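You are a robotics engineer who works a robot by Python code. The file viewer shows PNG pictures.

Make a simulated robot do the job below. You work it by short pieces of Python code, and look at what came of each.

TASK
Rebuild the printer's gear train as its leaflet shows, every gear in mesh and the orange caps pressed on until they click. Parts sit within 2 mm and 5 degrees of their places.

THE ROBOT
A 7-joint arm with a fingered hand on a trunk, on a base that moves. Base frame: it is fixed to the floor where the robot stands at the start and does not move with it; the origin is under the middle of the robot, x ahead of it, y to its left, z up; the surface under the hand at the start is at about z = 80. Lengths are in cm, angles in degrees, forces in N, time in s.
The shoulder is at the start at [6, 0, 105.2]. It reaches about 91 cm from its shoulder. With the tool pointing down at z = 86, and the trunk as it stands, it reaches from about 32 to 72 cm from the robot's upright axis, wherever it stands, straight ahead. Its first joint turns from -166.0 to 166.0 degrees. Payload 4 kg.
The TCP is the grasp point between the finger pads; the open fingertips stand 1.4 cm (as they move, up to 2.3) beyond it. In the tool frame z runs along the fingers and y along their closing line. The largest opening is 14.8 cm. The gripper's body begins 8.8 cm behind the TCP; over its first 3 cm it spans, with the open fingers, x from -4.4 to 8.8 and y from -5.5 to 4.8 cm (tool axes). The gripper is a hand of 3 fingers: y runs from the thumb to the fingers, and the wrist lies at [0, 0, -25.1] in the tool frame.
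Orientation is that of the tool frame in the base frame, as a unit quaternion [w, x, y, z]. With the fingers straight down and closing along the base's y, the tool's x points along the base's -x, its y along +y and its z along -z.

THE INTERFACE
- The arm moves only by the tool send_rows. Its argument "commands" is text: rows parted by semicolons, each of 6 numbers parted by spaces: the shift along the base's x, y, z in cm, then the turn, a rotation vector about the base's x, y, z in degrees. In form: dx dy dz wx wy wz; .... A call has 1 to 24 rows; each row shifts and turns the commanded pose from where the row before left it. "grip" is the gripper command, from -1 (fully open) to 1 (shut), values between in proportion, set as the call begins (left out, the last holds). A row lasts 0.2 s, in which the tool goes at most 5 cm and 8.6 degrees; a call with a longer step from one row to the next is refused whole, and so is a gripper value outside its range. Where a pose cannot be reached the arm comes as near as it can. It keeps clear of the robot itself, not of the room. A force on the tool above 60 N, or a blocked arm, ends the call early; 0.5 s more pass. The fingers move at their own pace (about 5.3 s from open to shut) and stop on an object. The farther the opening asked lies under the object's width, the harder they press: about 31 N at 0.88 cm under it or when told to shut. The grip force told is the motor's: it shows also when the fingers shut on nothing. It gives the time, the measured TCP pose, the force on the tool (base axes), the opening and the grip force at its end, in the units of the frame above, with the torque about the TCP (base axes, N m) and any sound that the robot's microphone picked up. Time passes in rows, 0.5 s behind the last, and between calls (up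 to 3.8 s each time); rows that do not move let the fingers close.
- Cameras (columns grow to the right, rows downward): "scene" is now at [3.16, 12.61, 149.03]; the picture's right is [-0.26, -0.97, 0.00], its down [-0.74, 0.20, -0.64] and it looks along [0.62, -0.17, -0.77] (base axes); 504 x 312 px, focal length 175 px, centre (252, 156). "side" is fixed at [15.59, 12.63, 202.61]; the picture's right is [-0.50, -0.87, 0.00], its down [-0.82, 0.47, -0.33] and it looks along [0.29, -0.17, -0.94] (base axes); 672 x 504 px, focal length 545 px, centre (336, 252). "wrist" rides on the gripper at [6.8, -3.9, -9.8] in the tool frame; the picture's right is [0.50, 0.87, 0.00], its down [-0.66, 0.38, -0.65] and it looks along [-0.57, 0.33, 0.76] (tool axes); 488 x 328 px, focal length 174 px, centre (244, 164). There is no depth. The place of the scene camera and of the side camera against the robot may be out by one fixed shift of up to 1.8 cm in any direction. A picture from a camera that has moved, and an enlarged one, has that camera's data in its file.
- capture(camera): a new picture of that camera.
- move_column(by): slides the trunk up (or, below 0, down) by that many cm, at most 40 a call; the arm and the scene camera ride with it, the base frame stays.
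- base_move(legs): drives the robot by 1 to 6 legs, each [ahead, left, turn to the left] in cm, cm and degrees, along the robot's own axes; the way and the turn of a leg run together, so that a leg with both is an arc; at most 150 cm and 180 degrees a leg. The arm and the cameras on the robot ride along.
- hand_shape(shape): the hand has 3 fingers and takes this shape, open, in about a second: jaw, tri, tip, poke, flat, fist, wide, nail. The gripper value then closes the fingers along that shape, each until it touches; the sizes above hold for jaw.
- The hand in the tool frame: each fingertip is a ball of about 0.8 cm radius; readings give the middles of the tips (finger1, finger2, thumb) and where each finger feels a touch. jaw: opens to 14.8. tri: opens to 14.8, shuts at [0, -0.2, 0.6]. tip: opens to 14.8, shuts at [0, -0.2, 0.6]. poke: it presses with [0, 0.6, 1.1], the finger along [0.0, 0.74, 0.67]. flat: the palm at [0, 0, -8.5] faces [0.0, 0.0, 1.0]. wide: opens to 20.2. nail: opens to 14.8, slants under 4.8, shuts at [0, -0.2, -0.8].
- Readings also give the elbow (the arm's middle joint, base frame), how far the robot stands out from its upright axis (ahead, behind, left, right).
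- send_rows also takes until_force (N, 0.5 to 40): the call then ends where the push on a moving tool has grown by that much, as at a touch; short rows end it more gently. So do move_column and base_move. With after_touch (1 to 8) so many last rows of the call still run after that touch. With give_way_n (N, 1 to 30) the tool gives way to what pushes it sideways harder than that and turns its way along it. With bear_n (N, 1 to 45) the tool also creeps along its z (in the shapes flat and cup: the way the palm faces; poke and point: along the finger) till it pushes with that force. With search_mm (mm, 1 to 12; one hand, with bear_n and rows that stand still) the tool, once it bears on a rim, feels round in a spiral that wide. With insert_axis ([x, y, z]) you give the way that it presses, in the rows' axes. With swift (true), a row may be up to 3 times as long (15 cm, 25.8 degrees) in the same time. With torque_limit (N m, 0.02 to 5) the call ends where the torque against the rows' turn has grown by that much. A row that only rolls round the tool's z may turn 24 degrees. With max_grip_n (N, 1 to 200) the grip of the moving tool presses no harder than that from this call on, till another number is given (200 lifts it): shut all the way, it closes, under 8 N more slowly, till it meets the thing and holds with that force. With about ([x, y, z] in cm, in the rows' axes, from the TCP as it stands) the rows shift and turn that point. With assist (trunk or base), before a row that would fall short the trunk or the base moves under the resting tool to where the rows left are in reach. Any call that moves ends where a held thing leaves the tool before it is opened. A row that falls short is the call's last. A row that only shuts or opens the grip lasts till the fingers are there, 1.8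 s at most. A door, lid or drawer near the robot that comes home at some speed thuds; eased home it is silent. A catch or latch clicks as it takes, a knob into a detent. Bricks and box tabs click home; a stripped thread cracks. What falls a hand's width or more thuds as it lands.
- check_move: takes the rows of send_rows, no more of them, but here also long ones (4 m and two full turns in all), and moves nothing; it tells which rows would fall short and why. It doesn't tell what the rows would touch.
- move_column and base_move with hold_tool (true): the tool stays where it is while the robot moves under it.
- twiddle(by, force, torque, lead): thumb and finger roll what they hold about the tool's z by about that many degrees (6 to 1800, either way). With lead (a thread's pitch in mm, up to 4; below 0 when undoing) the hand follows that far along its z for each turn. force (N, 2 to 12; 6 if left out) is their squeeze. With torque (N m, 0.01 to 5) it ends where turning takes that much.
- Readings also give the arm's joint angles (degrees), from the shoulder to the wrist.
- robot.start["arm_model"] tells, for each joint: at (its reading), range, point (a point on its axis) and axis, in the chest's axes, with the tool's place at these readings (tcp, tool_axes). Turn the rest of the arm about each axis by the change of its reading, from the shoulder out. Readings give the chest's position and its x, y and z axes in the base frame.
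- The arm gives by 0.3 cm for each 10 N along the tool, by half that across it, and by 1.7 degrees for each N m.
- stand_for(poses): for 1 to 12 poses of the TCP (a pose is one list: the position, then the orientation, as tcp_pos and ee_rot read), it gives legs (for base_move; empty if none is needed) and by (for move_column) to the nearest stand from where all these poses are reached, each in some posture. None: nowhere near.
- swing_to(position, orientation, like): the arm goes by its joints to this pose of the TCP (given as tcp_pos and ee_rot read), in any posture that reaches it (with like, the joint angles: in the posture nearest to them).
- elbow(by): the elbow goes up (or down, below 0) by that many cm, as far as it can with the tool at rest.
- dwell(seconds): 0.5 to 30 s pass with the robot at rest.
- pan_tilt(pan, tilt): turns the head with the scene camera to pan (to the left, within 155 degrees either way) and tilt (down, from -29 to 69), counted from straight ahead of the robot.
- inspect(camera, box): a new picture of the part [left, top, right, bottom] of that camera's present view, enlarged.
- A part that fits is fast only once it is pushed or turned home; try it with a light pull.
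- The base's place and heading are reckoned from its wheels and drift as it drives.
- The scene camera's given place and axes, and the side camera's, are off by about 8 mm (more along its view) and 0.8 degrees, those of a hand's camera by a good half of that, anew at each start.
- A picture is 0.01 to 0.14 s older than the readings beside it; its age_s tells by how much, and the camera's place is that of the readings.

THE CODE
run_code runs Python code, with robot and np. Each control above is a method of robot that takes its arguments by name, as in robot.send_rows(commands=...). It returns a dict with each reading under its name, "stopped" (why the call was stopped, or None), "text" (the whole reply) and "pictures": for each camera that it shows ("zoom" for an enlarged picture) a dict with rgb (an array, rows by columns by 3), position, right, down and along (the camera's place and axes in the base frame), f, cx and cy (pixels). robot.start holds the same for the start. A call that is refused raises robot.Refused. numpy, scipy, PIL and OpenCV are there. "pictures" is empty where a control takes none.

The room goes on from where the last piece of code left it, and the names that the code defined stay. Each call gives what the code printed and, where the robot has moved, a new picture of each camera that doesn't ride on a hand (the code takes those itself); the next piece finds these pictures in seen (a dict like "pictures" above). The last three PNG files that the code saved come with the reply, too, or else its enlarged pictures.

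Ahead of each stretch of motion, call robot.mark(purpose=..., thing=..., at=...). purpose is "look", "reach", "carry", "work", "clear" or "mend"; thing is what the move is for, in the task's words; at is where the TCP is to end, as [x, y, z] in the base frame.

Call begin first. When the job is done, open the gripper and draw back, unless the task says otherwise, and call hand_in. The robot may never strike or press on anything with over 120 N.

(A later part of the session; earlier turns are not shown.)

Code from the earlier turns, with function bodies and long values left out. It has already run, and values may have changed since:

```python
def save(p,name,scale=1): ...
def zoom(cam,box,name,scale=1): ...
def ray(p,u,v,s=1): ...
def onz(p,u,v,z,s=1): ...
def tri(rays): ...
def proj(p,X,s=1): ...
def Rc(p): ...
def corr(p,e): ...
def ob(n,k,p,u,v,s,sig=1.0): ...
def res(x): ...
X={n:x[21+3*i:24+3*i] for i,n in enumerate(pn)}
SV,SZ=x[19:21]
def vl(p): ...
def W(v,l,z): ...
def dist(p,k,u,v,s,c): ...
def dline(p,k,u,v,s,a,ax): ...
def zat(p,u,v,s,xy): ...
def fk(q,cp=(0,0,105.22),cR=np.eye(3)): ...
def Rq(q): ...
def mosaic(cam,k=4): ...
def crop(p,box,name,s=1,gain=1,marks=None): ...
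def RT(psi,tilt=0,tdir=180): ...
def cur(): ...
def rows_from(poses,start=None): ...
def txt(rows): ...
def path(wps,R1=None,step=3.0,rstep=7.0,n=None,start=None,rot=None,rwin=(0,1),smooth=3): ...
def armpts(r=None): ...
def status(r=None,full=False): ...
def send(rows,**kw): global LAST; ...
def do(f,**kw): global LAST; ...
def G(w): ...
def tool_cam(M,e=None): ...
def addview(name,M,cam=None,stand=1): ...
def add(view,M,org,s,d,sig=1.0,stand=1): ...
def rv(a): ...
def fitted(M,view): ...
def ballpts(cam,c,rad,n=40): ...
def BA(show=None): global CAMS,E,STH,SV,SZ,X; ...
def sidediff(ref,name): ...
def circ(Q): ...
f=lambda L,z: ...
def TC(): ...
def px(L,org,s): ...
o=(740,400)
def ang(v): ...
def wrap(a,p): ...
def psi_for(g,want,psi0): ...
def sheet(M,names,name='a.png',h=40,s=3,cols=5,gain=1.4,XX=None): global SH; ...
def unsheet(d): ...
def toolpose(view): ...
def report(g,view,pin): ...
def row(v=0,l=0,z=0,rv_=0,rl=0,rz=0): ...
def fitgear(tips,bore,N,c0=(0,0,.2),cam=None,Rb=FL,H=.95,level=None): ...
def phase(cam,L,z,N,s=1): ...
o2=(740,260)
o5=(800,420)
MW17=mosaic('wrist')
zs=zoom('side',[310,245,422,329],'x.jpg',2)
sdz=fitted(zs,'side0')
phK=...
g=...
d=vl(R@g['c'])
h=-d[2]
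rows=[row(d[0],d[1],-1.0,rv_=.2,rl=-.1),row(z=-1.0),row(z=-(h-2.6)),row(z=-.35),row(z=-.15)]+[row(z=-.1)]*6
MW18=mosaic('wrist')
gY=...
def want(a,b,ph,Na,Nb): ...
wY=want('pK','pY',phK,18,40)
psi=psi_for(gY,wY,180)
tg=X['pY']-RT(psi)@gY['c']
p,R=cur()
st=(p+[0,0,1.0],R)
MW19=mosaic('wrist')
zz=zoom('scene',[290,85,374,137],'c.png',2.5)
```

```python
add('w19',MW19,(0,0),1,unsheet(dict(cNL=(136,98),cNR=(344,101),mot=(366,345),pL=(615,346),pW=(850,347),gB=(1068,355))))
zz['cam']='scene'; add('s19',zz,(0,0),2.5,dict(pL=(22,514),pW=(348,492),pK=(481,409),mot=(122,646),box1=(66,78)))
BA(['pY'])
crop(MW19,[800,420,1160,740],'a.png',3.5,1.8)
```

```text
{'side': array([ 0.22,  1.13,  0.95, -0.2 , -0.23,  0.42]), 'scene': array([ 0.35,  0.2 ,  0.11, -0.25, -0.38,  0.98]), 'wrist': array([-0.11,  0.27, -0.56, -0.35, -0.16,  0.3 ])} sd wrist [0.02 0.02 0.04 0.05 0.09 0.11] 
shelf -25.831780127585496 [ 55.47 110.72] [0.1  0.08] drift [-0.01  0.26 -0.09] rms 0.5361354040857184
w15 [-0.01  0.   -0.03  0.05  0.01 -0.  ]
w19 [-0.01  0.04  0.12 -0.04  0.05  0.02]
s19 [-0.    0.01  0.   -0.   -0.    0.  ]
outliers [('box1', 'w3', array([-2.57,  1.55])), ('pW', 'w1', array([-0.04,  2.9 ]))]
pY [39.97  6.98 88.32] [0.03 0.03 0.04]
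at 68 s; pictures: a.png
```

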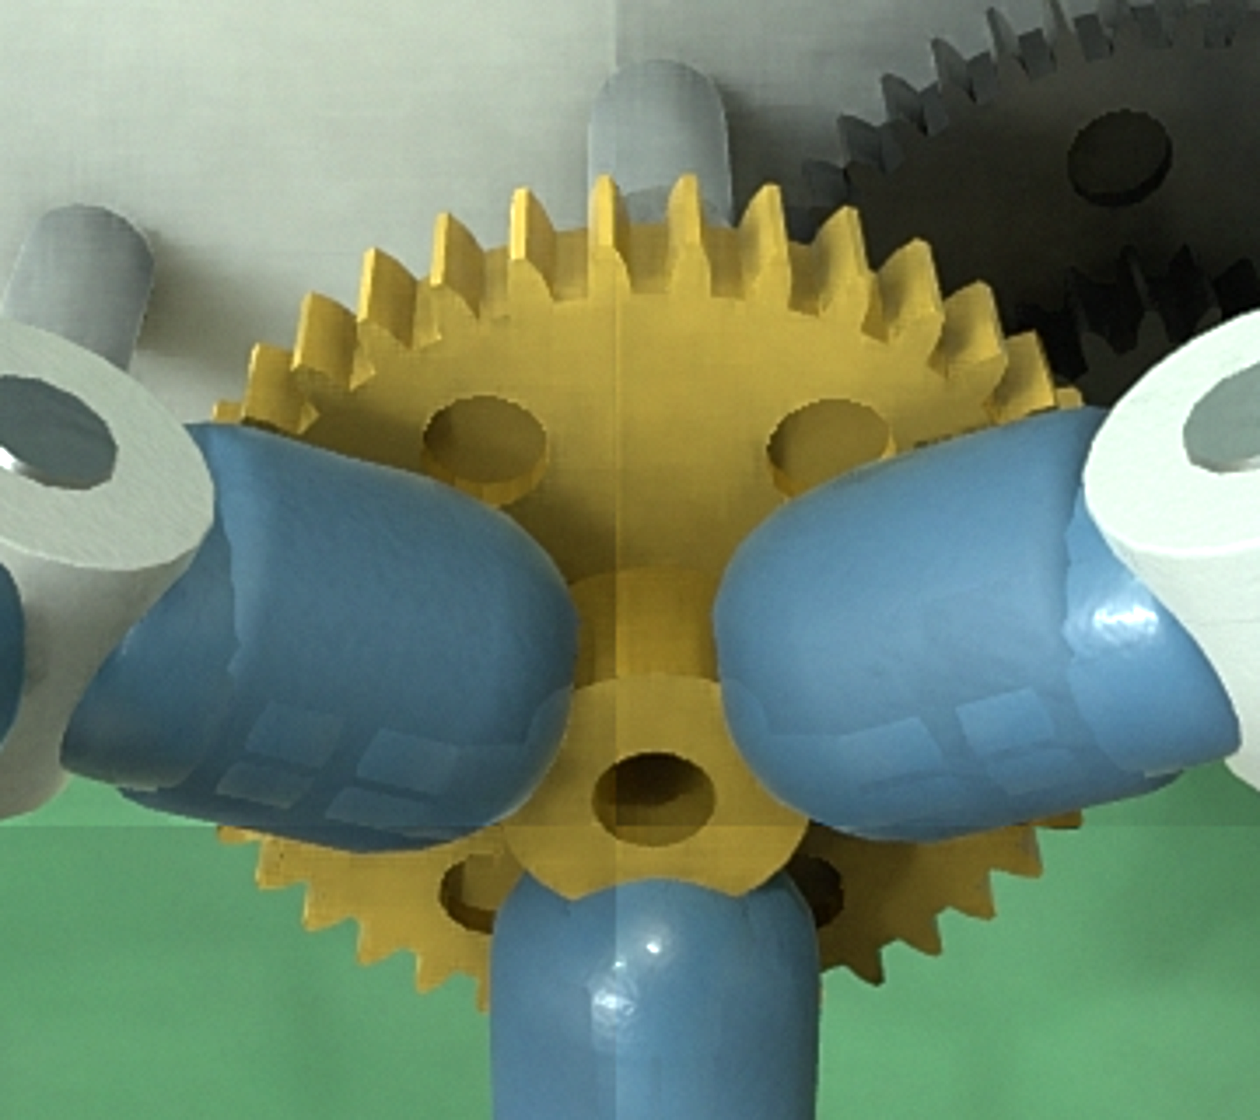

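```python
gY2=fitgear(px([(605,246),(519,259),(437,284),(362,319),(296,365),(693,244),(779,256),(862,279),(937,314),(1004,357),(260,888),(307,930),(361,965),(421,992),(483,1011),(878,985),(938,954),(994,919),(1042,876),(1080,828)],o5,3.5),px((654,799),o5,3.5),40)
b,Rg=report(gY2,'w19','pY'); print(wY)
w=fitted(MW19,'w19'); s=fitted(zz,'s19')
q=tri([ray(w,*px((654,799),o5,3.5)),ray(s,761,271,2.5)]); print(vl(q[0]),q[1],vl(b+1.65*Rg[:,2]))
t=np.linspace(0,2*np.pi,30); ring=lambda n,z,r:np.c_[X[n][0]+r*np.cos(t),X[n][1]+r*np.sin(t),z+0*t]
crop(MW19,[800,420,1160,740],'a.png',3.5,1.8,np.vstack([proj(TC(),gY2['tips']),proj(w,np.vstack([ring('pY',83.77,.5),ring('pB',83.77,.5)]))]))
```

```text
gear centre(disc top) [ 0.02  0.07 -0.06] tilt [ 0.02 -0.94] phase 7.81 rms 0.54
tool by vision [40.01  6.75 90.35] read [40.05  6.69 90.36] | bore bottom [40.05  6.81 89.71] need [-0.08  0.17 -1.4 ] gear axis tilt deg [-1.11  0.3 ] tooth at 2.06
8.09562222787143
[39.93  6.82 91.43] [0.002, 0.002] [40.02  6.82 91.36]
at 68 s; pictures: a.png
```

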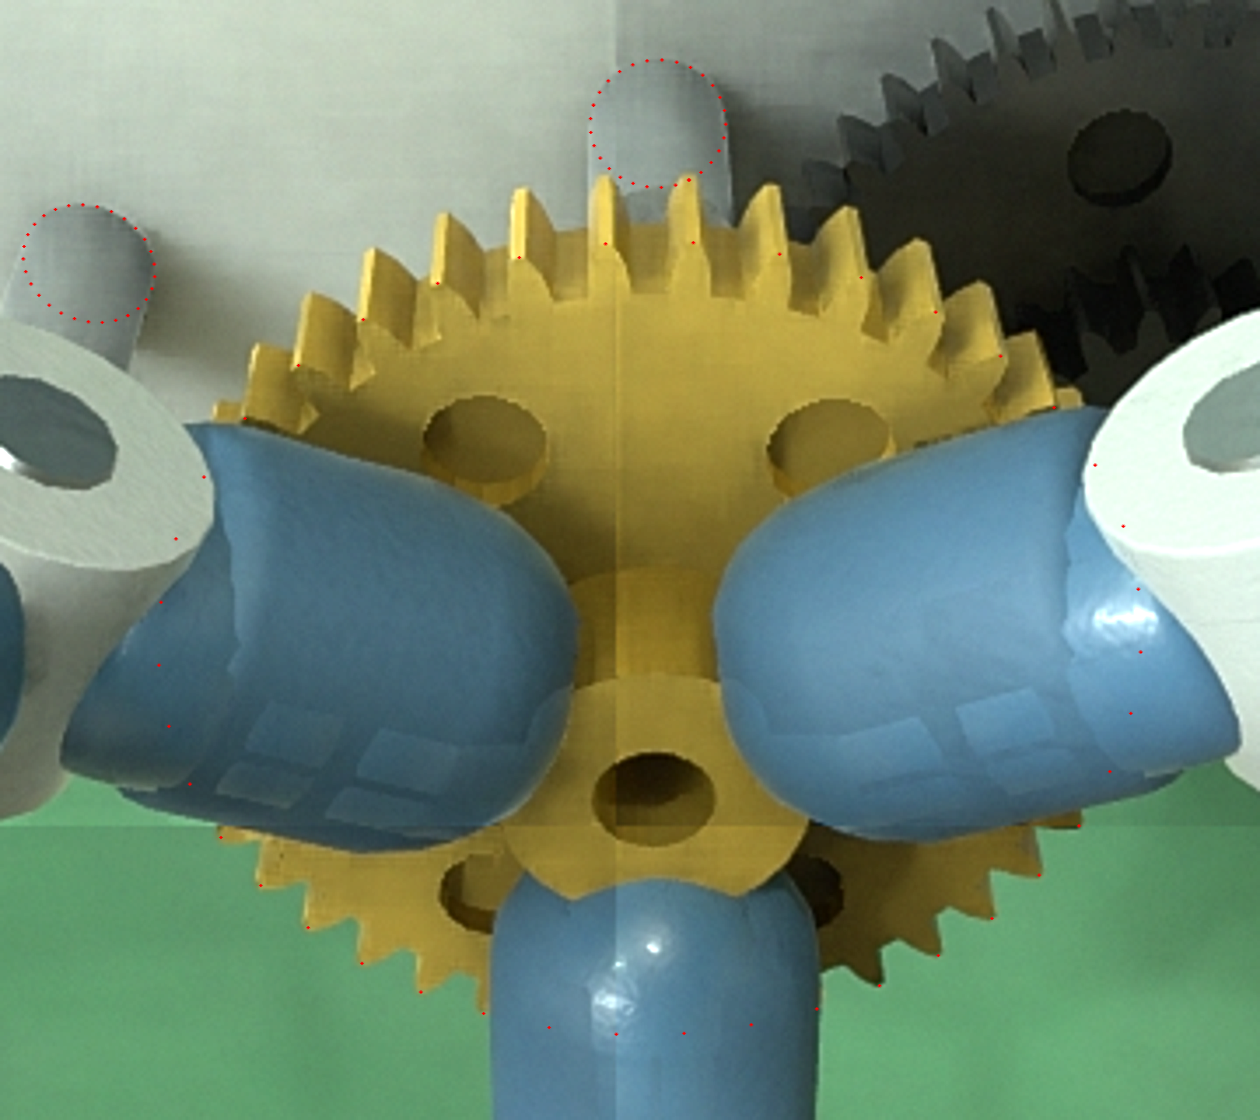

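```python
pv,Rv=toolpose('w19'); ab=b-pv
rows=[row(-.04,.17,-.5,rv_=.3,rl=.8,rz=-2.0),row(z=-.45,rz=-.97),row(z=-.3)]+[row(z=-.25)]*3+[row(z=-.35)]*2+[row(z=-.18)]*10
send(rows,until_force=5,about=[float(a) for a in ab])
MW20=mosaic('wrist')
crop(MW20,[740,350,1440,900],'a.png',1.8,1.6,proj(TC(),gY2['tips']))
zz=zoom('scene',[290,95,374,147],'b.png',2.5)
```

```text
t 72.2 stop: stopped in row 18: the force on the tool changed by as much as was asked; the commanded pose now lies on the row's line, as far along as the tool got | vlz [40.04  6.85 86.22] psi 174.20 zaxis deg [-0.65  0.4 ] F [-0.3  -1.69  0.8 ] T [-0.01  0.    0.02] w 1.34 ff 8.7
   tips [[1.19, 0.59, -0.92], [-1.07, 0.71, -0.9], [-0.05, -1.37, -0.89]] q [-5.0, -1.9, -38.3, 92.2, -1.2, 90.0, -87.3] chest z 74.38 elbow [ 13.24  24.47 107.91] wrist [ 40.27   6.75 111.39] slope 0.7
   > touch: [[0.71, 0.3, -0.8], [-0.56, 0.34, -0.81], [0.09, -0.85, -0.81]]
   > joints allow a turn about the tool's z of: [260.0, -80.0]
   > stopped in row 18: the force on the tool changed by as much as was asked; the commanded pose now lies on the row's line, as far along as the tool got
at 72 s; pictures: scene, side, a.png, b.png
```

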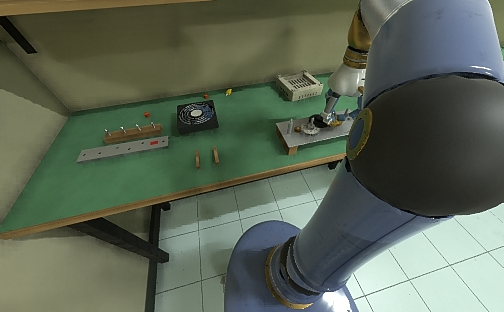

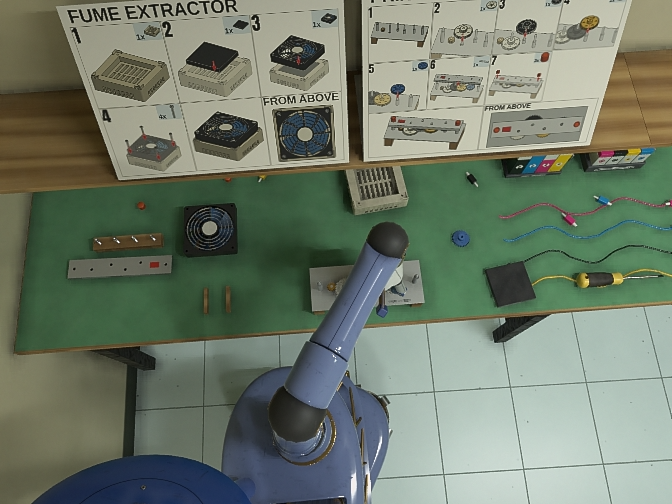

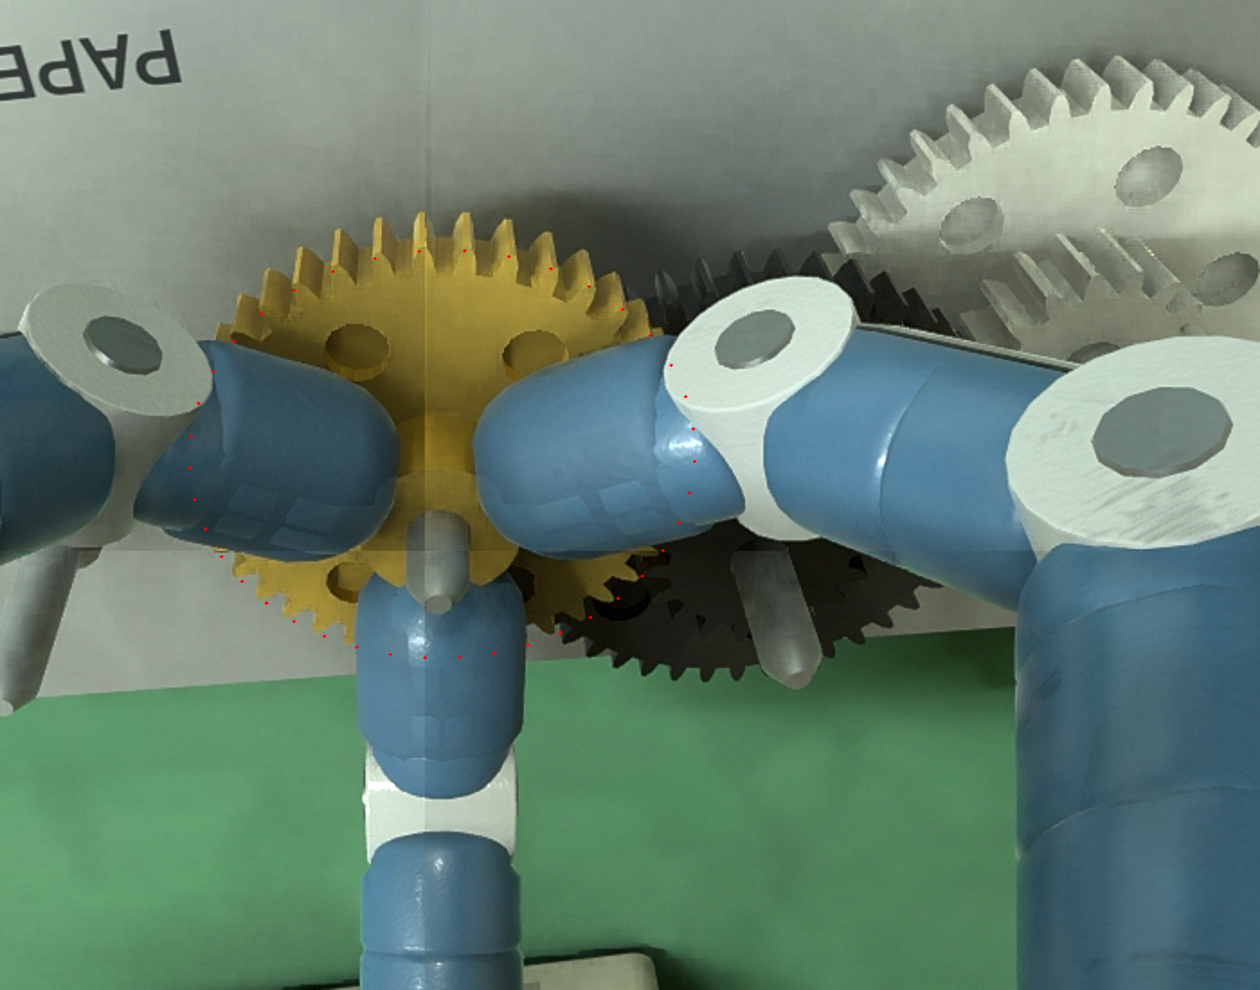

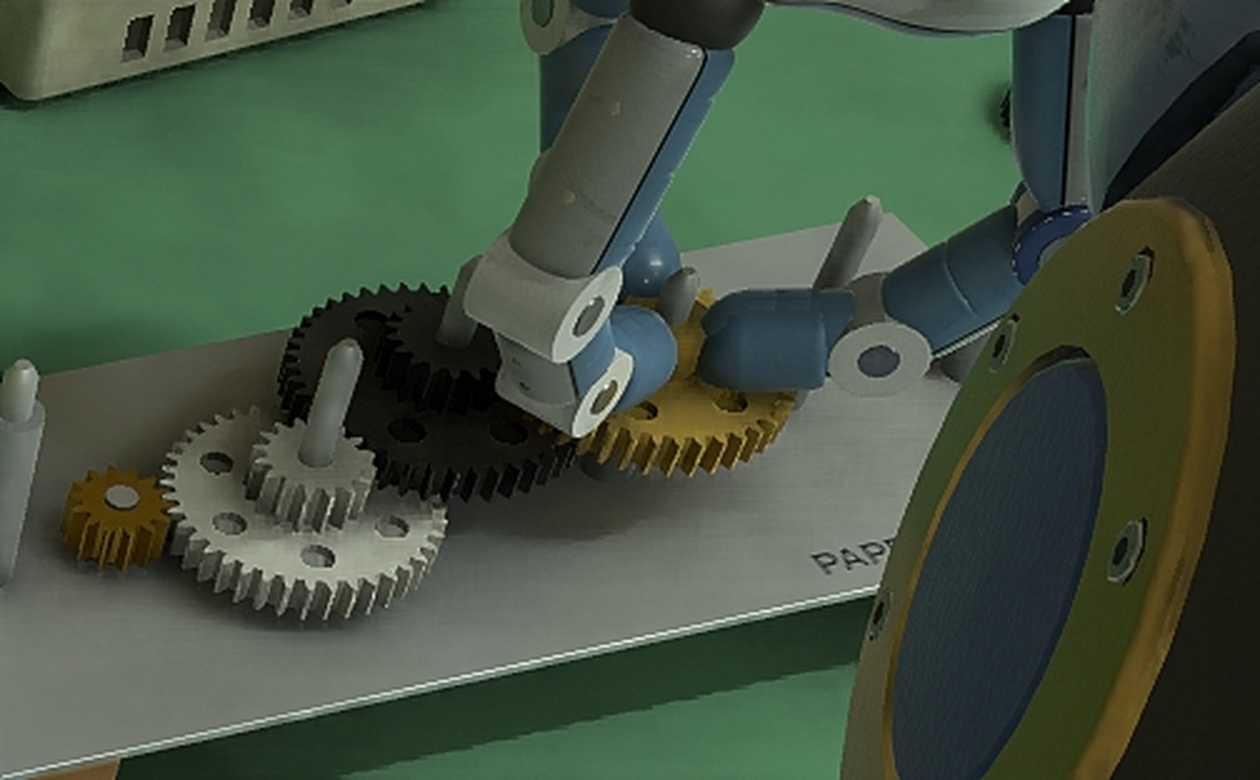

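```python
p,R=cur()
robot.mark(purpose='clear',thing='yellow gear',at=[float(p[0]),float(p[1]),96.2])
send([row(),row(z=.4)],grip=G(2.9))
do(robot.move_column,by=10)
sdz=fitted(robot.capture(camera='side')['pictures']['side'],'side0'); u,v=proj(sdz,X['gB']); print(sdz['rgb'][int(v)+3,int(u)-4],sdz['rgb'][int(v)-3,int(u)+4],vl(X['gB']))
tg=X['gB']-W(.3,0,0); tg[2]=83.4
rows=path([W(47.5,-12,92),W(49.3,-14.2,86),tg],RT(123),step=3,n=14,rwin=(0,.85))
print(robot.check_move(commands=txt(np.vstack([rows,row(.3,0,-3)])))['text'])
def shelfgap(rows,start=None):
    p,R=start or cur(); e_=np.array([np.cos(STH),np.sin(STH),0]); out=[]
    for r in rows:
        p=p+r[:3]; R=rv(r[3:])@R; w=p-25.1*R[:,2]
        out.append(np.hypot(max(0,SV-w@e_),max(0,SZ-w[2]))-3.7)
    return np.array(out)
print(shelfgap(rows))
robot.mark(purpose='reach',thing='blue gear',at=[float(X['gB'][0]),float(X['gB'][1]),80.7])
assert shelfgap(rows).min()>1
send(rows)
MW21=mosaic('wrist')
crop(MW21,[740,260,1240,700],'a.png',2.5,1.5)
zz=zoom('scene',[285,115,369,167],'b.png',2.5)
zs=zoom('side',[310,245,422,329],'x.jpg',2); crop(zs,[120,130,560,350],'c.png',3,1.8)
```

```text
t 73.9 stop: None | vlz [39.96  6.89 86.68] psi 174.20 zaxis deg [-0.65  0.4 ] F [0.19 0.76 0.9 ] T [-0.    0.01 -0.02] w 3.11 ff 5.1
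   tips [[1.73, 1.06, -0.9], [-2.07, 1.18, -0.93], [-0.06, -2.28, -0.77]] q [-5.0, -1.9, -38.1, 91.5, -1.2, 90.7, -87.1] chest z 74.38 elbow [ 13.24  24.47 107.91] wrist [ 40.3    6.88 111.79] slope -0.0
   > joints allow a turn about the tool's z of: [260.0, -80.0]
t 75.7 stop: None | vlz [39.95  7.14 96.52] psi 174.20 zaxis deg [-0.65  0.4 ] F [-0.02 -0.89 -1.4 ] T [-0.02 -0.04 -0.01] w 2.83 ff 0.0
   tips [[1.92, 1.13, -0.76], [-1.97, 1.14, -0.78], [-0.06, -2.28, -0.77]] q [-4.1, -1.8, -37.3, 91.6, -1.1, 90.6, -87.1] chest z 84.19 elbow [ 13.11  24.66 117.96] wrist [ 40.33   6.84 121.5 ] slope 0.2
[ 61  85 117] [ 58  89 118] [ 50.98 -14.42  81.64]
every row is in reach
fingertips at the last pose, as now bent (base frame): [[41.7, -33.6, 81.3], [40.2, -37.3, 81.3], [37.8, -34.2, 81.3]]
[11.2  10.64  9.93  9.12  8.21  7.26  6.27  5.28  4.3   3.47  2.85  2.21  1.65  1.47]
t 78.8 stop: None | vlz [ 50.56 -14.56  83.4 ] psi 122.95 zaxis deg [-0.14  0.22] F [-0.31  0.19 -0.2 ] T [ 0.02 -0.01  0.01] w 2.83 ff 0.1
   tips [[1.92, 1.13, -0.76], [-1.97, 1.14, -0.78], [-0.06, -2.28, -0.77]] q [26.1, 46.1, -45.1, 54.8, 30.8, 89.3, -64.3] chest z 84.23 elbow [ 33.6   12.55 105.99] wrist [ 50.73 -14.64 108.36] slope 0.9
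   > joints allow a turn about the tool's z of: [250.0, -120.0]
at 79 s; pictures: scene, side, a.png, b.png, c.png
```

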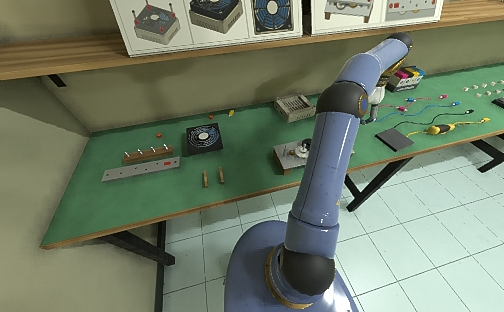

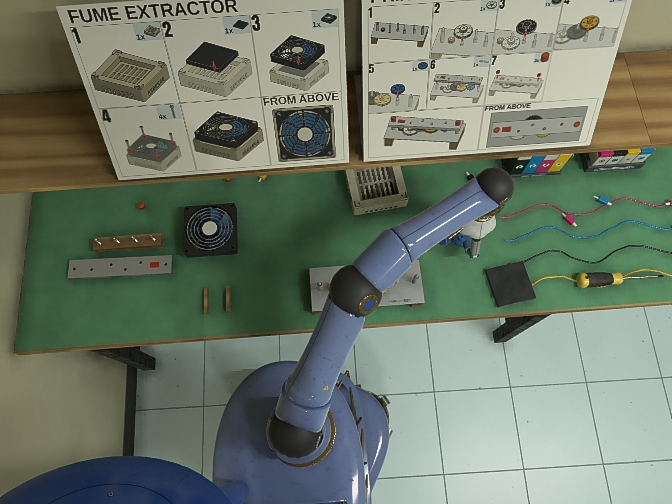

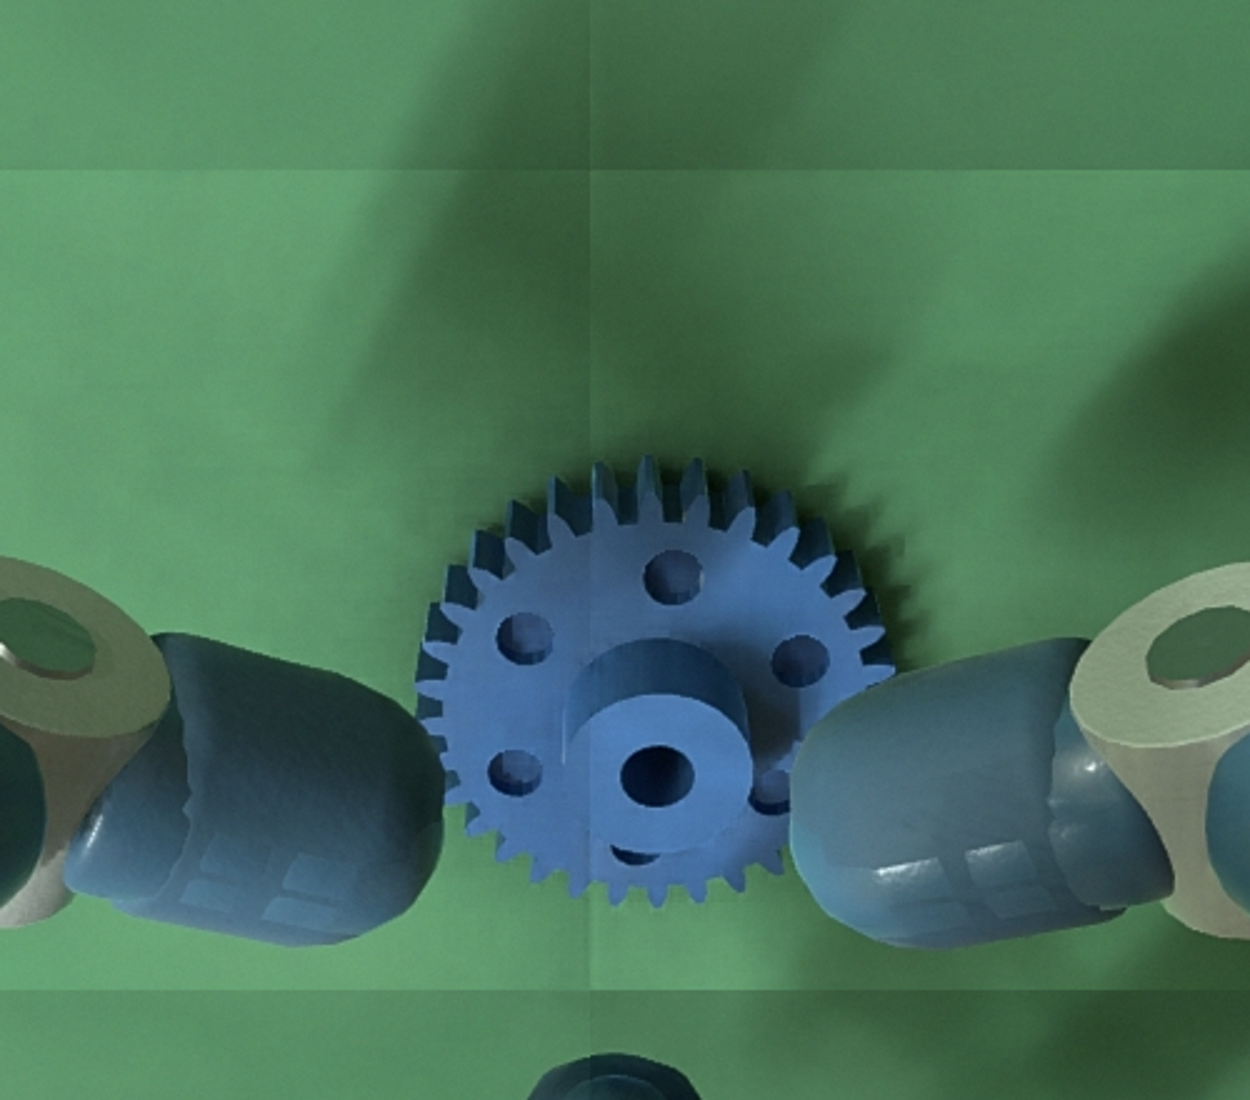

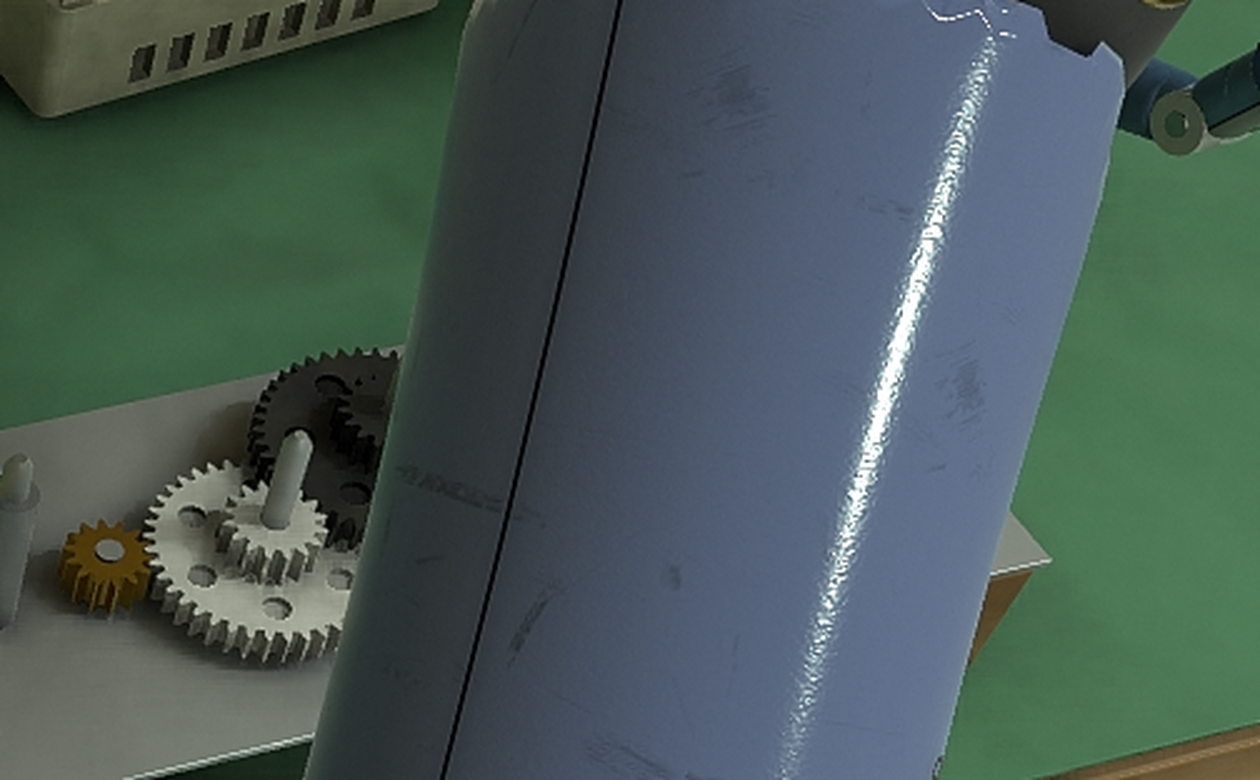

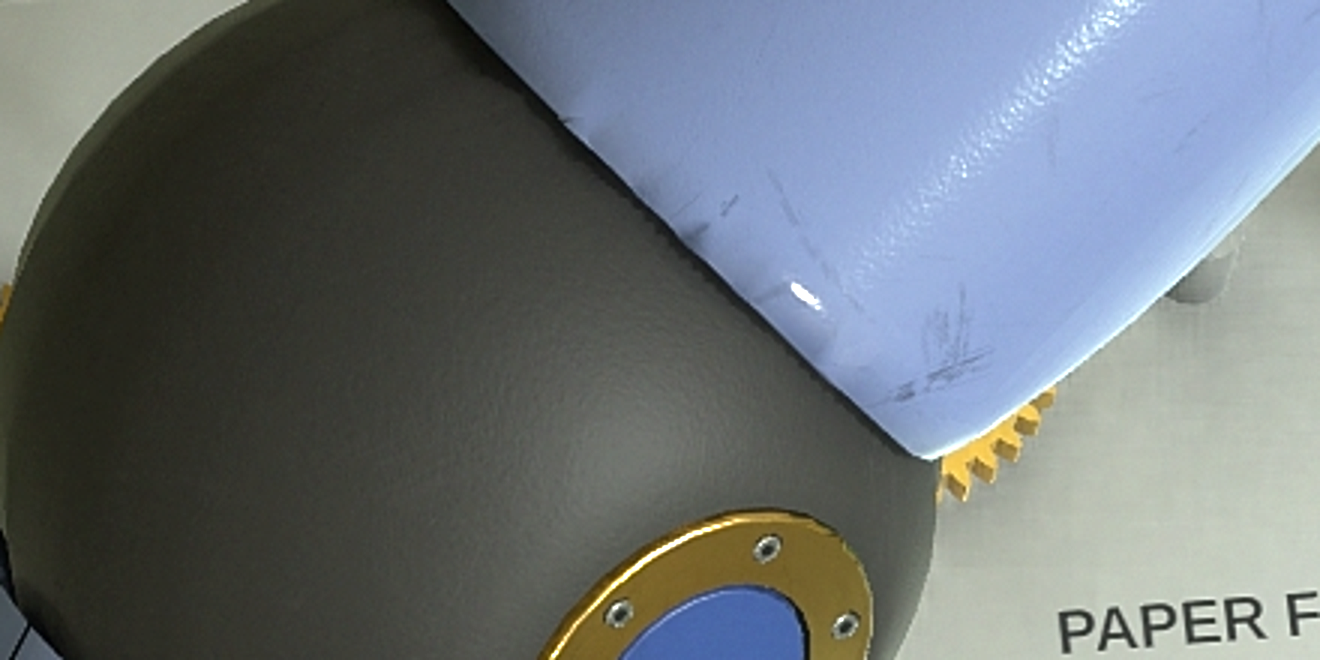

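```python
g=fitgear(px([(649,490),(600,496),(553,513),(508,538),(470,569),(442,606),(424,645),(417,686),(699,493),(750,506),(796,528),(834,557),(864,592),(885,630),(895,670),(657,908),(615,906),(574,898),(535,883),(498,861),(467,833),(700,903),(743,891),(780,874)],o2,2.5),px((657,776),o2,2.5),32,c0=(0,0.3,2.7))
p,R=cur(); d=vl(R@g['c']); print(vl(p+R@g['c']),d,np.degrees(vl(R@g['R'][:,2])))
assert np.hypot(*d[:2])<.8 and abs(d[2]+2.65)<.3
h=-d[2]
rows=[row(d[0]*.7,d[1]*.7,-.7,rv_=-.1,rl=-.1),row(d[0]*.3,d[1]*.3,z=-.8),row(z=-(h-2.1)),row(z=-.35),row(z=-.15)]+[row(z=-.1)]*6
send(rows,until_force=3)
send([row()]*4,grip=1,max_grip_n=9)
MW22=mosaic('wrist')
crop(MW22,[800,420,1160,740],'a.png',3.5,1.8)
```

```text
gear centre(disc top) [0.   0.52 2.75] tilt [-0.71 -0.58] phase 9.54 rms 0.49
[ 51.07 -14.52  80.65] [ 0.52  0.04 -2.75] [-0.6   0.33 57.29]
t 81.5 stop: stopped in row 10: the force on the tool changed by as much as was asked; the commanded pose now lies on the row's line, as far along as the tool got | vlz [ 51.19 -14.45  80.73] psi 122.95 zaxis deg [-0.04  0.16] F [-0.31 -0.04  0.2 ] T [-0.02  0.    0.02] w 2.97 ff 0.0
   tips [[1.96, 1.18, -0.78], [-1.92, 1.16, -0.95], [-0.01, -2.32, -0.92]] q [25.3, 47.2, -44.2, 58.0, 31.0, 85.3, -64.4] chest z 84.23 elbow [ 34.01  13.24 105.44] wrist [ 51.28 -14.63 105.54] slope 4.9
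   > touch: [[1.37, 0.98, 0.06], -, -]
   > joints allow a turn about the tool's z of: [250.0, -120.0]
   > stopped in row 10: the force on the tool changed by as much as was asked; the commanded pose now lies on the row's line, as far along as the tool got
t 83.5 stop: None | vlz [ 51.19 -14.47  80.76] psi 122.95 zaxis deg [-0.04  0.16] F [-0.22  0.23 -0.7 ] T [ 0.03  0.   -0.03] w 1.31 ff 9.2
   tips [[1.17, 0.6, -0.91], [-1.11, 0.66, -0.95], [0.03, -1.56, -0.83]] q [25.3, 47.1, -44.2, 57.9, 31.0, 85.3, -64.4] chest z 84.23 elbow [ 34.01  13.24 105.44] wrist [ 51.27 -14.6  105.68] slope 4.8
   > mean force: [0.12, -0.22, 0.41]
   > touch: [[0.6, 0.29, -0.83], [-0.65, 0.29, -0.8], [-0.16, -0.92, -0.8]]
   > joints allow a turn about the tool's z of: [250.0, -120.0]
at 84 s; pictures: scene, side, a.png
```

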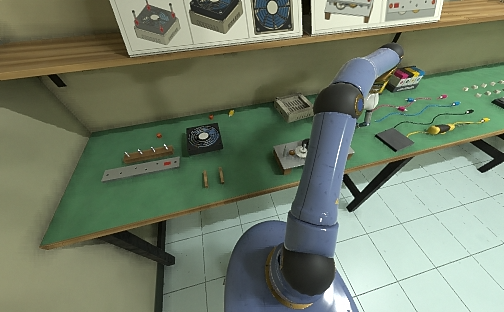

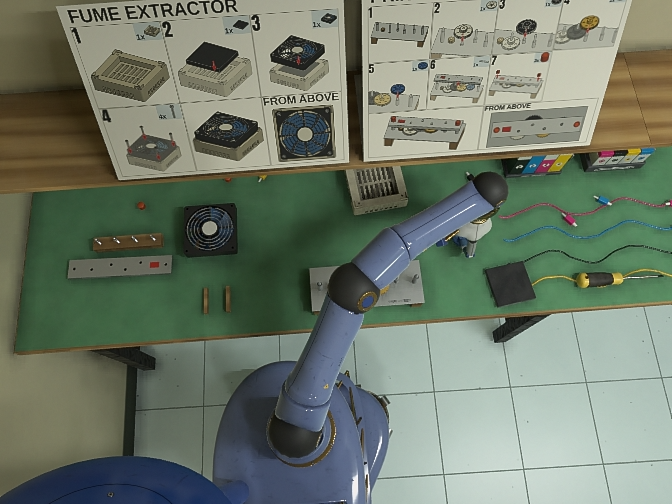

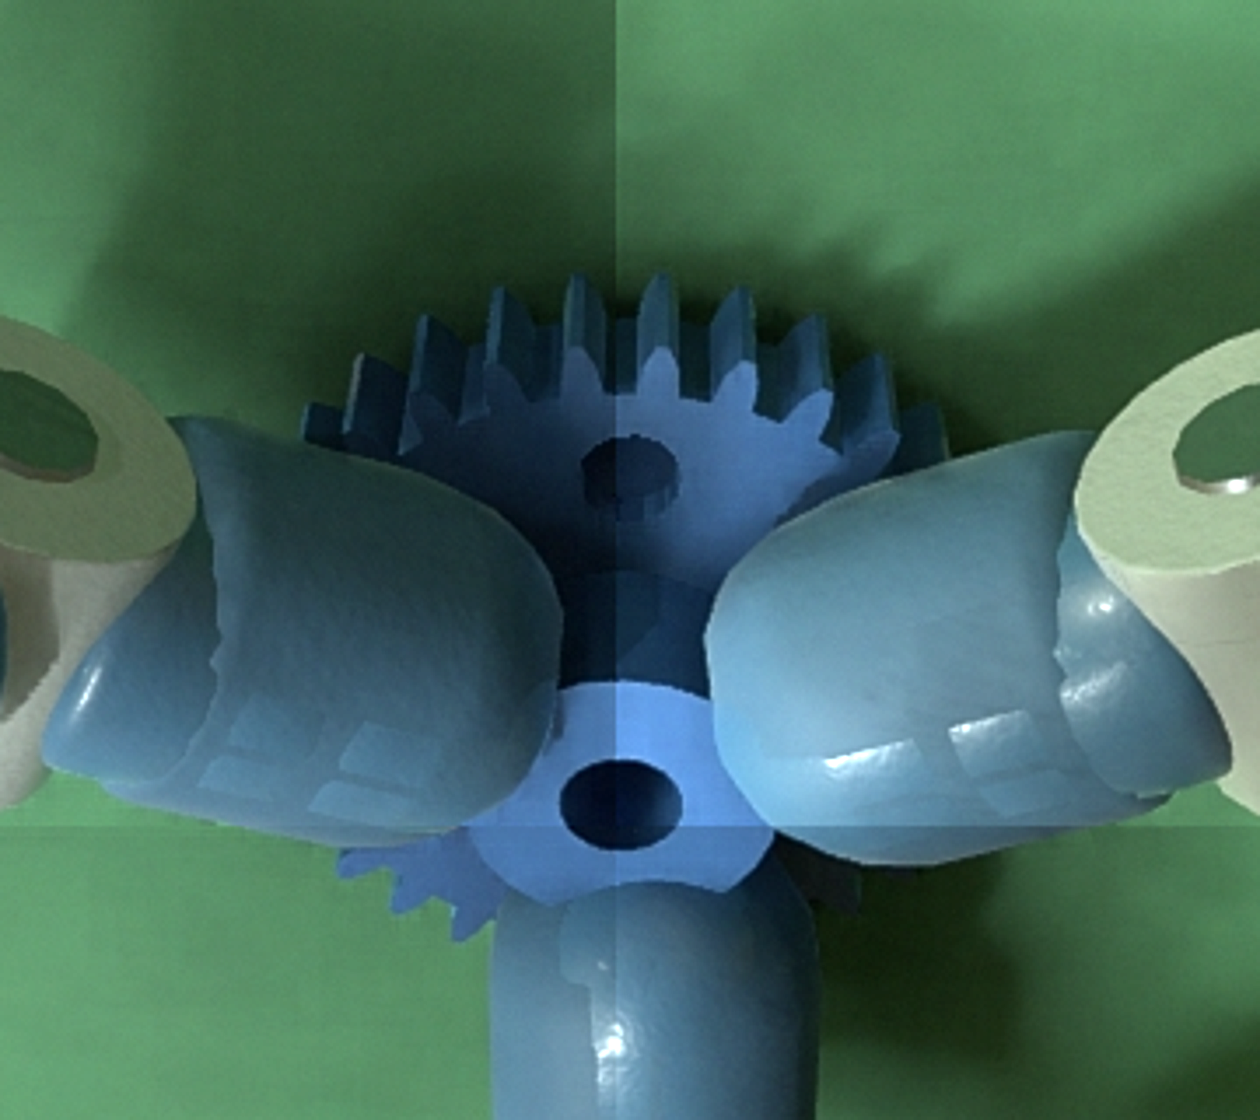

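```python
gB=fitgear(px([(577,348),(492,363),(414,394),(664,347),(749,363),(828,390),(898,432),(340,877),(394,912),(456,941),(858,912)],o5,3.5),px((621,804),o5,3.5),32)
wB=want('pY','pB',8.1,40,32); psi=psi_for(gB,wB,123); print(wB,psi)
tg=X['pB']-RT(psi)@gB['c']; tg[2]=90.2
robot.mark(purpose='carry',thing='blue gear',at=[float(tg[0]),float(tg[1]),86.3])
p,R=cur(); st=(p+[0,0,1.0],R)
rows=np.vstack([row(z=.3),row(z=.7),path([W(48.5,-14,85),W(46,-11,91.5),W(41.5,0,91.8),tg],RT(psi),n=15,start=st)]); print(shelfgap(rows).min())
send(rows)
MW23=mosaic('wrist')
sheet(MW23,['cNR','cFR','pR','pY','pK','cFL','box2'])
crop(MW23,[780,120,1220,740],'b.png',2.5,1.5,proj(TC(),gB['tips']))
zz=zoom('scene',[285,110,369,162],'c.png',2.5)
```

```text
gear centre(disc top) [-0.08 -0.04 -0.04] tilt [-0.41  0.57] phase 2.09 rms 0.64
10.247611363459413 128.15534583775337
1.9675474646046691
t 87.4 stop: None | vlz [41.03  2.68 90.09] psi 128.29 zaxis deg [ 0.15 -0.21] F [ 0.88 -0.69  0.2 ] T [-0.01  0.   -0.01] w 1.27 ff 8.4
   tips [[1.06, 0.56, -0.84], [-1.25, 0.6, -0.86], [0.03, -1.56, -0.83]] q [-7.5, 5.1, -49.5, 97.7, 3.9, 78.9, -50.7] chest z 84.22 elbow [ 16.86  24.7  117.62] wrist [ 41.01   2.82 114.97] slope 11.0
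   > touch: [[0.59, 0.27, -0.96], [-0.71, 0.17, -0.82], [-0.11, -0.93, -0.83]]
   > joints allow a turn about the tool's z of: [270.0, -120.0]
at 87 s; pictures: scene, side, a.png, b.png, c.png
```

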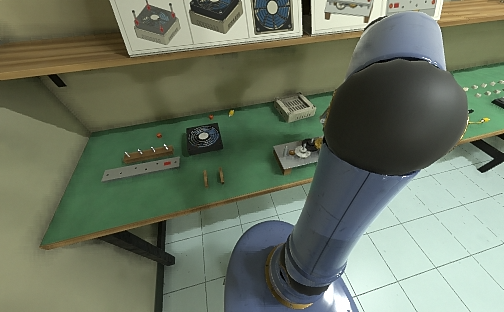

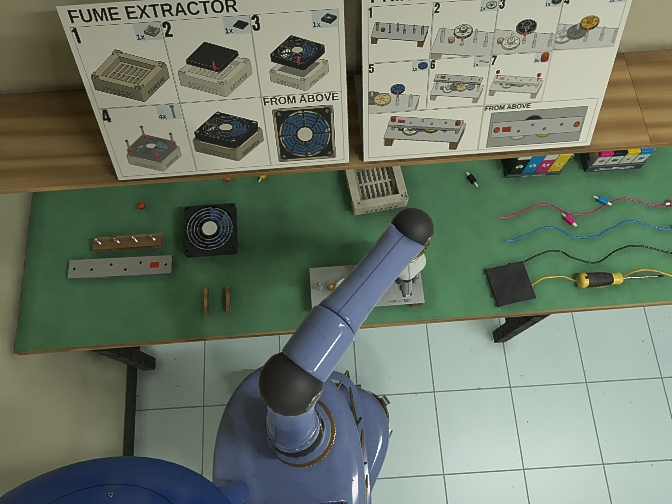

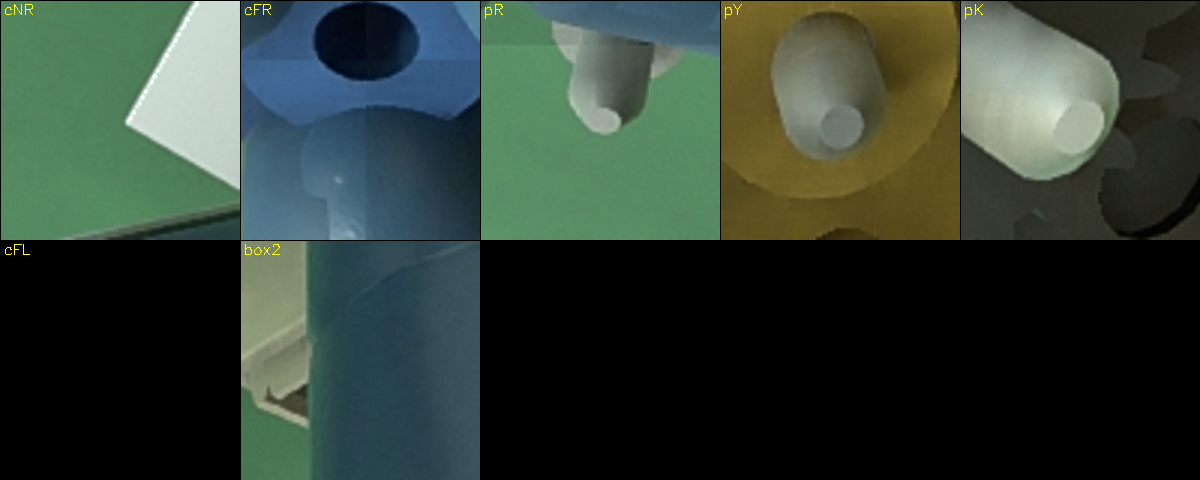

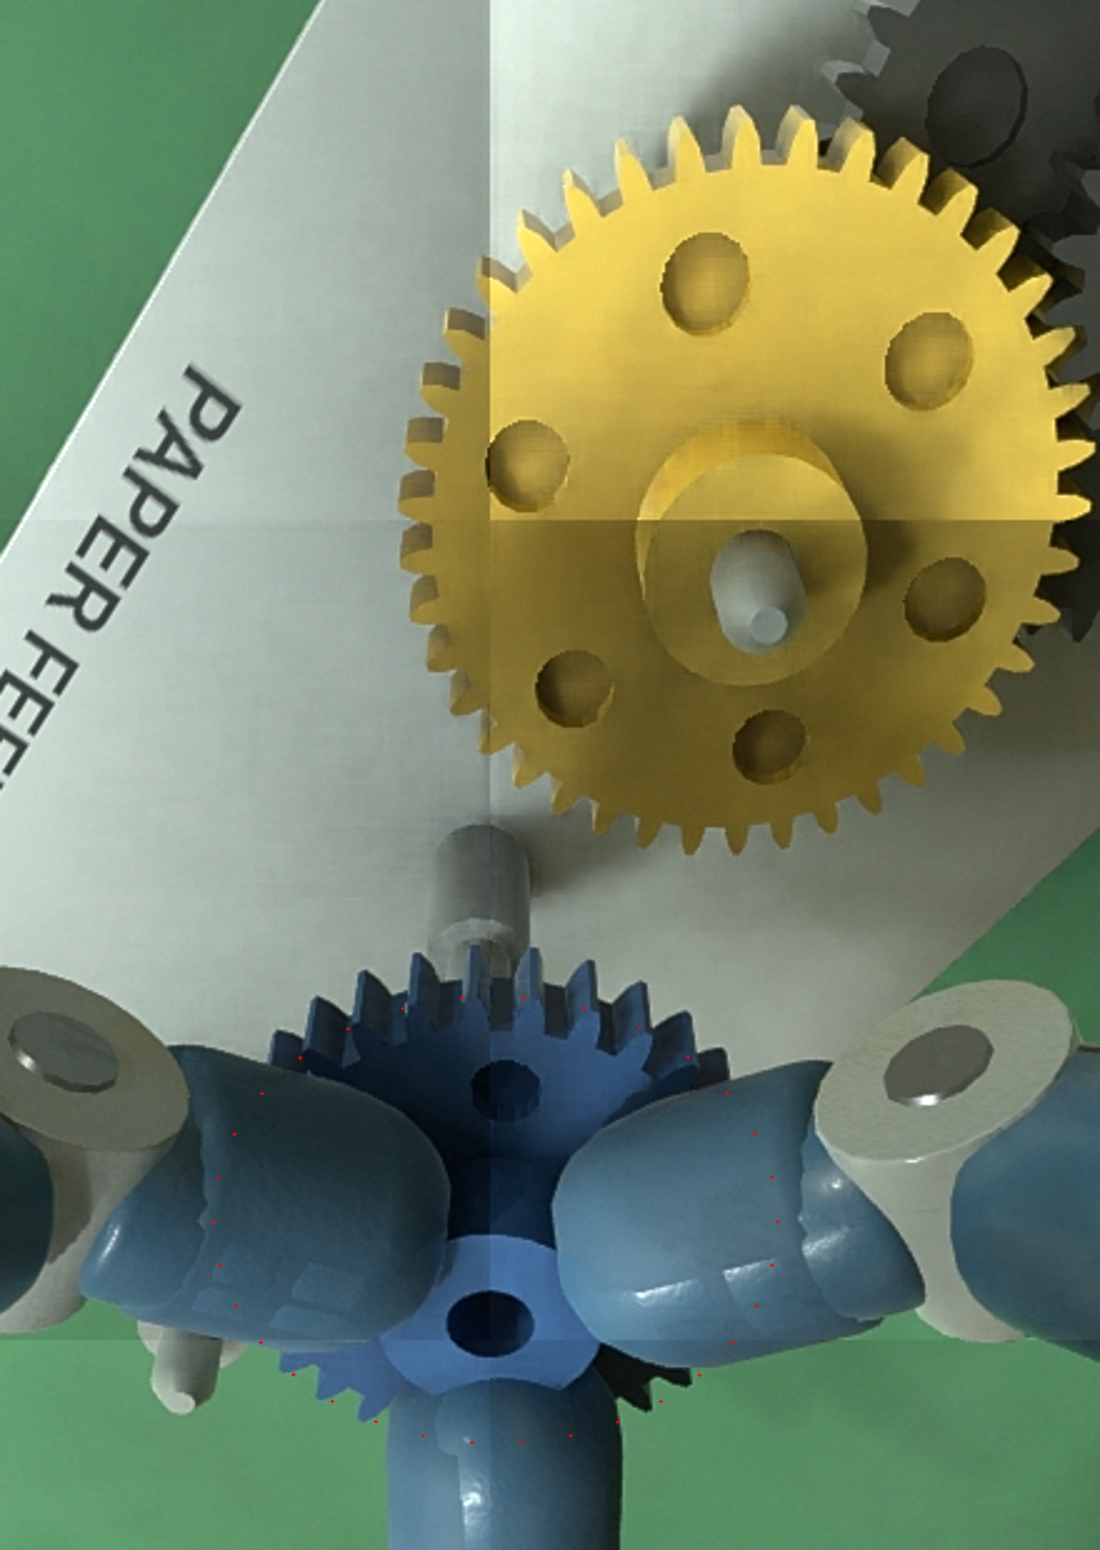

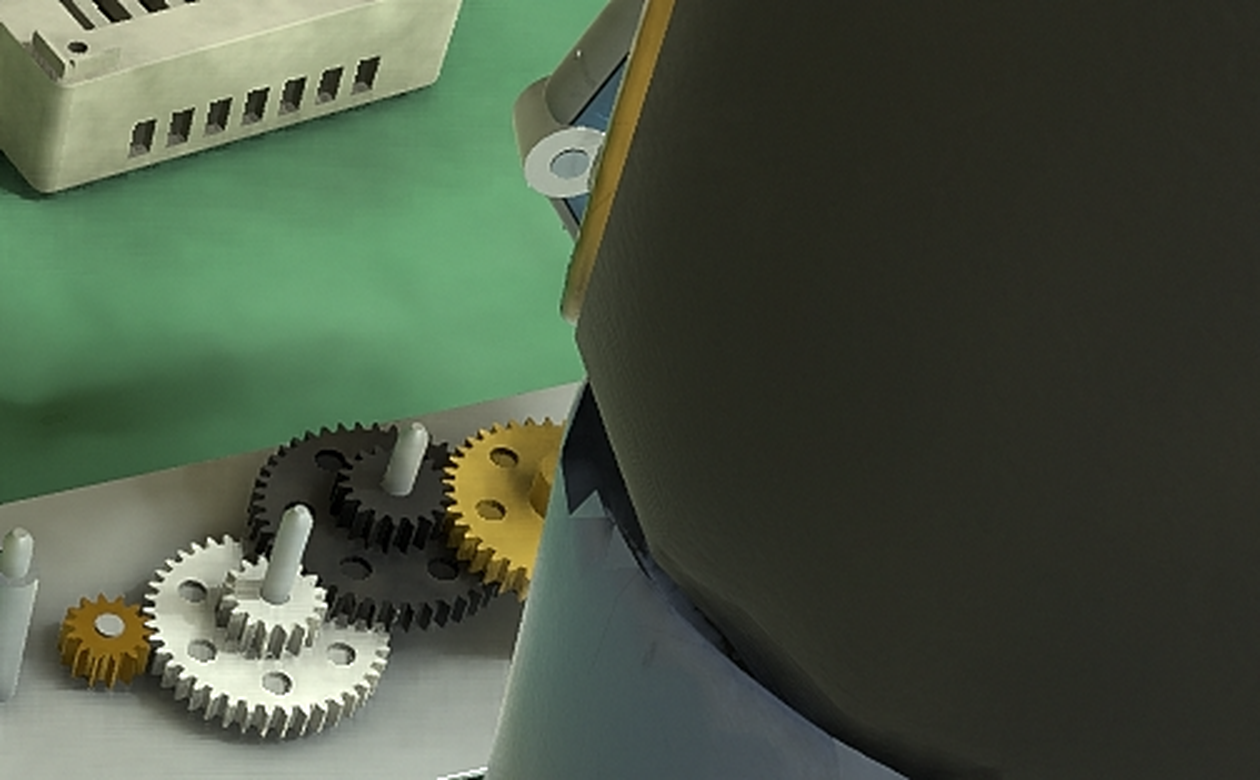

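```python
add('w23',MW23,(0,0),1,unsheet(dict(cNR=(126,123),pR=(604,122),pY=(842,127),pK=(1079,127))))
BA(['pB'])
o6=(780,120); w=fitted(MW23,'w23')
gB2=fitgear(px([(469,997),(408,1005),(351,1026),(531,999),(592,1012),(647,1034),(695,1066),(281,1369),(319,1398),(363,1420),(648,1409),(689,1384)],o6,2.5),px((490,1323),o6,2.5),32)
b,Rg=report(gB2,'w23','pB')
L=px([(1098,447),(1093,505),(1080,562),(1060,616),(1033,667),(1001,712),(963,752),(922,786),(878,813),(832,833),(784,848),(736,855),(689,854),(641,847),(597,834),(555,813),(516,787),(482,753),(451,714),(428,670),(411,621),(401,568)],o6,2.5)
gy=fitgear(L,None,40,c0=np.r_[X['pY'][:2],86.4],cam=w,Rb=np.eye(3),level=3); phY=ang(gy['R'][:,0])%9; print(vl(gy['c']),phY,'want',want('pY','pB',phY,40,32))
crop(MW23,[800,420,1160,740],'a.png',3.5,2.2,np.vstack([proj(TC(),gB2['tips']),proj(TC(),gB2['tips']-.7*gB2['R'][:,2]),proj(w,np.vstack([ring('pB',83.77,.5),ring('pB',85.74,.5)]))]))
```

```text
{'side': array([ 0.23,  1.15,  0.93, -0.19, -0.23,  0.39]), 'scene': array([ 0.36,  0.21,  0.1 , -0.24, -0.4 ,  0.96]), 'wrist': array([-0.11,  0.27, -0.56, -0.35, -0.15,  0.28])} sd wrist [0.02 0.02 0.04 0.05 0.09 0.1 ] 
shelf -25.801775309302336 [ 55.48 110.72] [0.1  0.08] drift [-0.01  0.25 -0.08] rms 0.5339217213072244
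w19 [-0.01  0.05  0.13 -0.04  0.05  0.02]
s19 [-0.    0.01  0.   -0.   -0.    0.  ]
w23 [-0.01 -0.01 -0.03  0.01 -0.04  0.01]
outliers [('box1', 'w3', array([-2.57,  1.55])), ('pW', 'w1', array([-0.06,  2.89]))]
pB [40.88  2.57 88.32] [0.03 0.03 0.04]
gear centre(disc top) [-0.11 -0.06 -0.02] tilt [-0.83  0.08] phase 11.04 rms 0.74
tool by vision [40.97  2.81 90.03] read [41.03  2.68 90.09] | bore bottom [40.93  2.69 89.35] need [-0.06 -0.12 -1.03] gear axis tilt deg [-1.01  0.13] tooth at 7.97
gear centre(disc top) [ 39.12 -10.81  86.44] tilt [0.29 0.15] phase 8.23 rms 0.46
[39.97  7.   86.44] 6.60570854564741 want 0.9096476505083331
at 87 s; pictures: a.png
```

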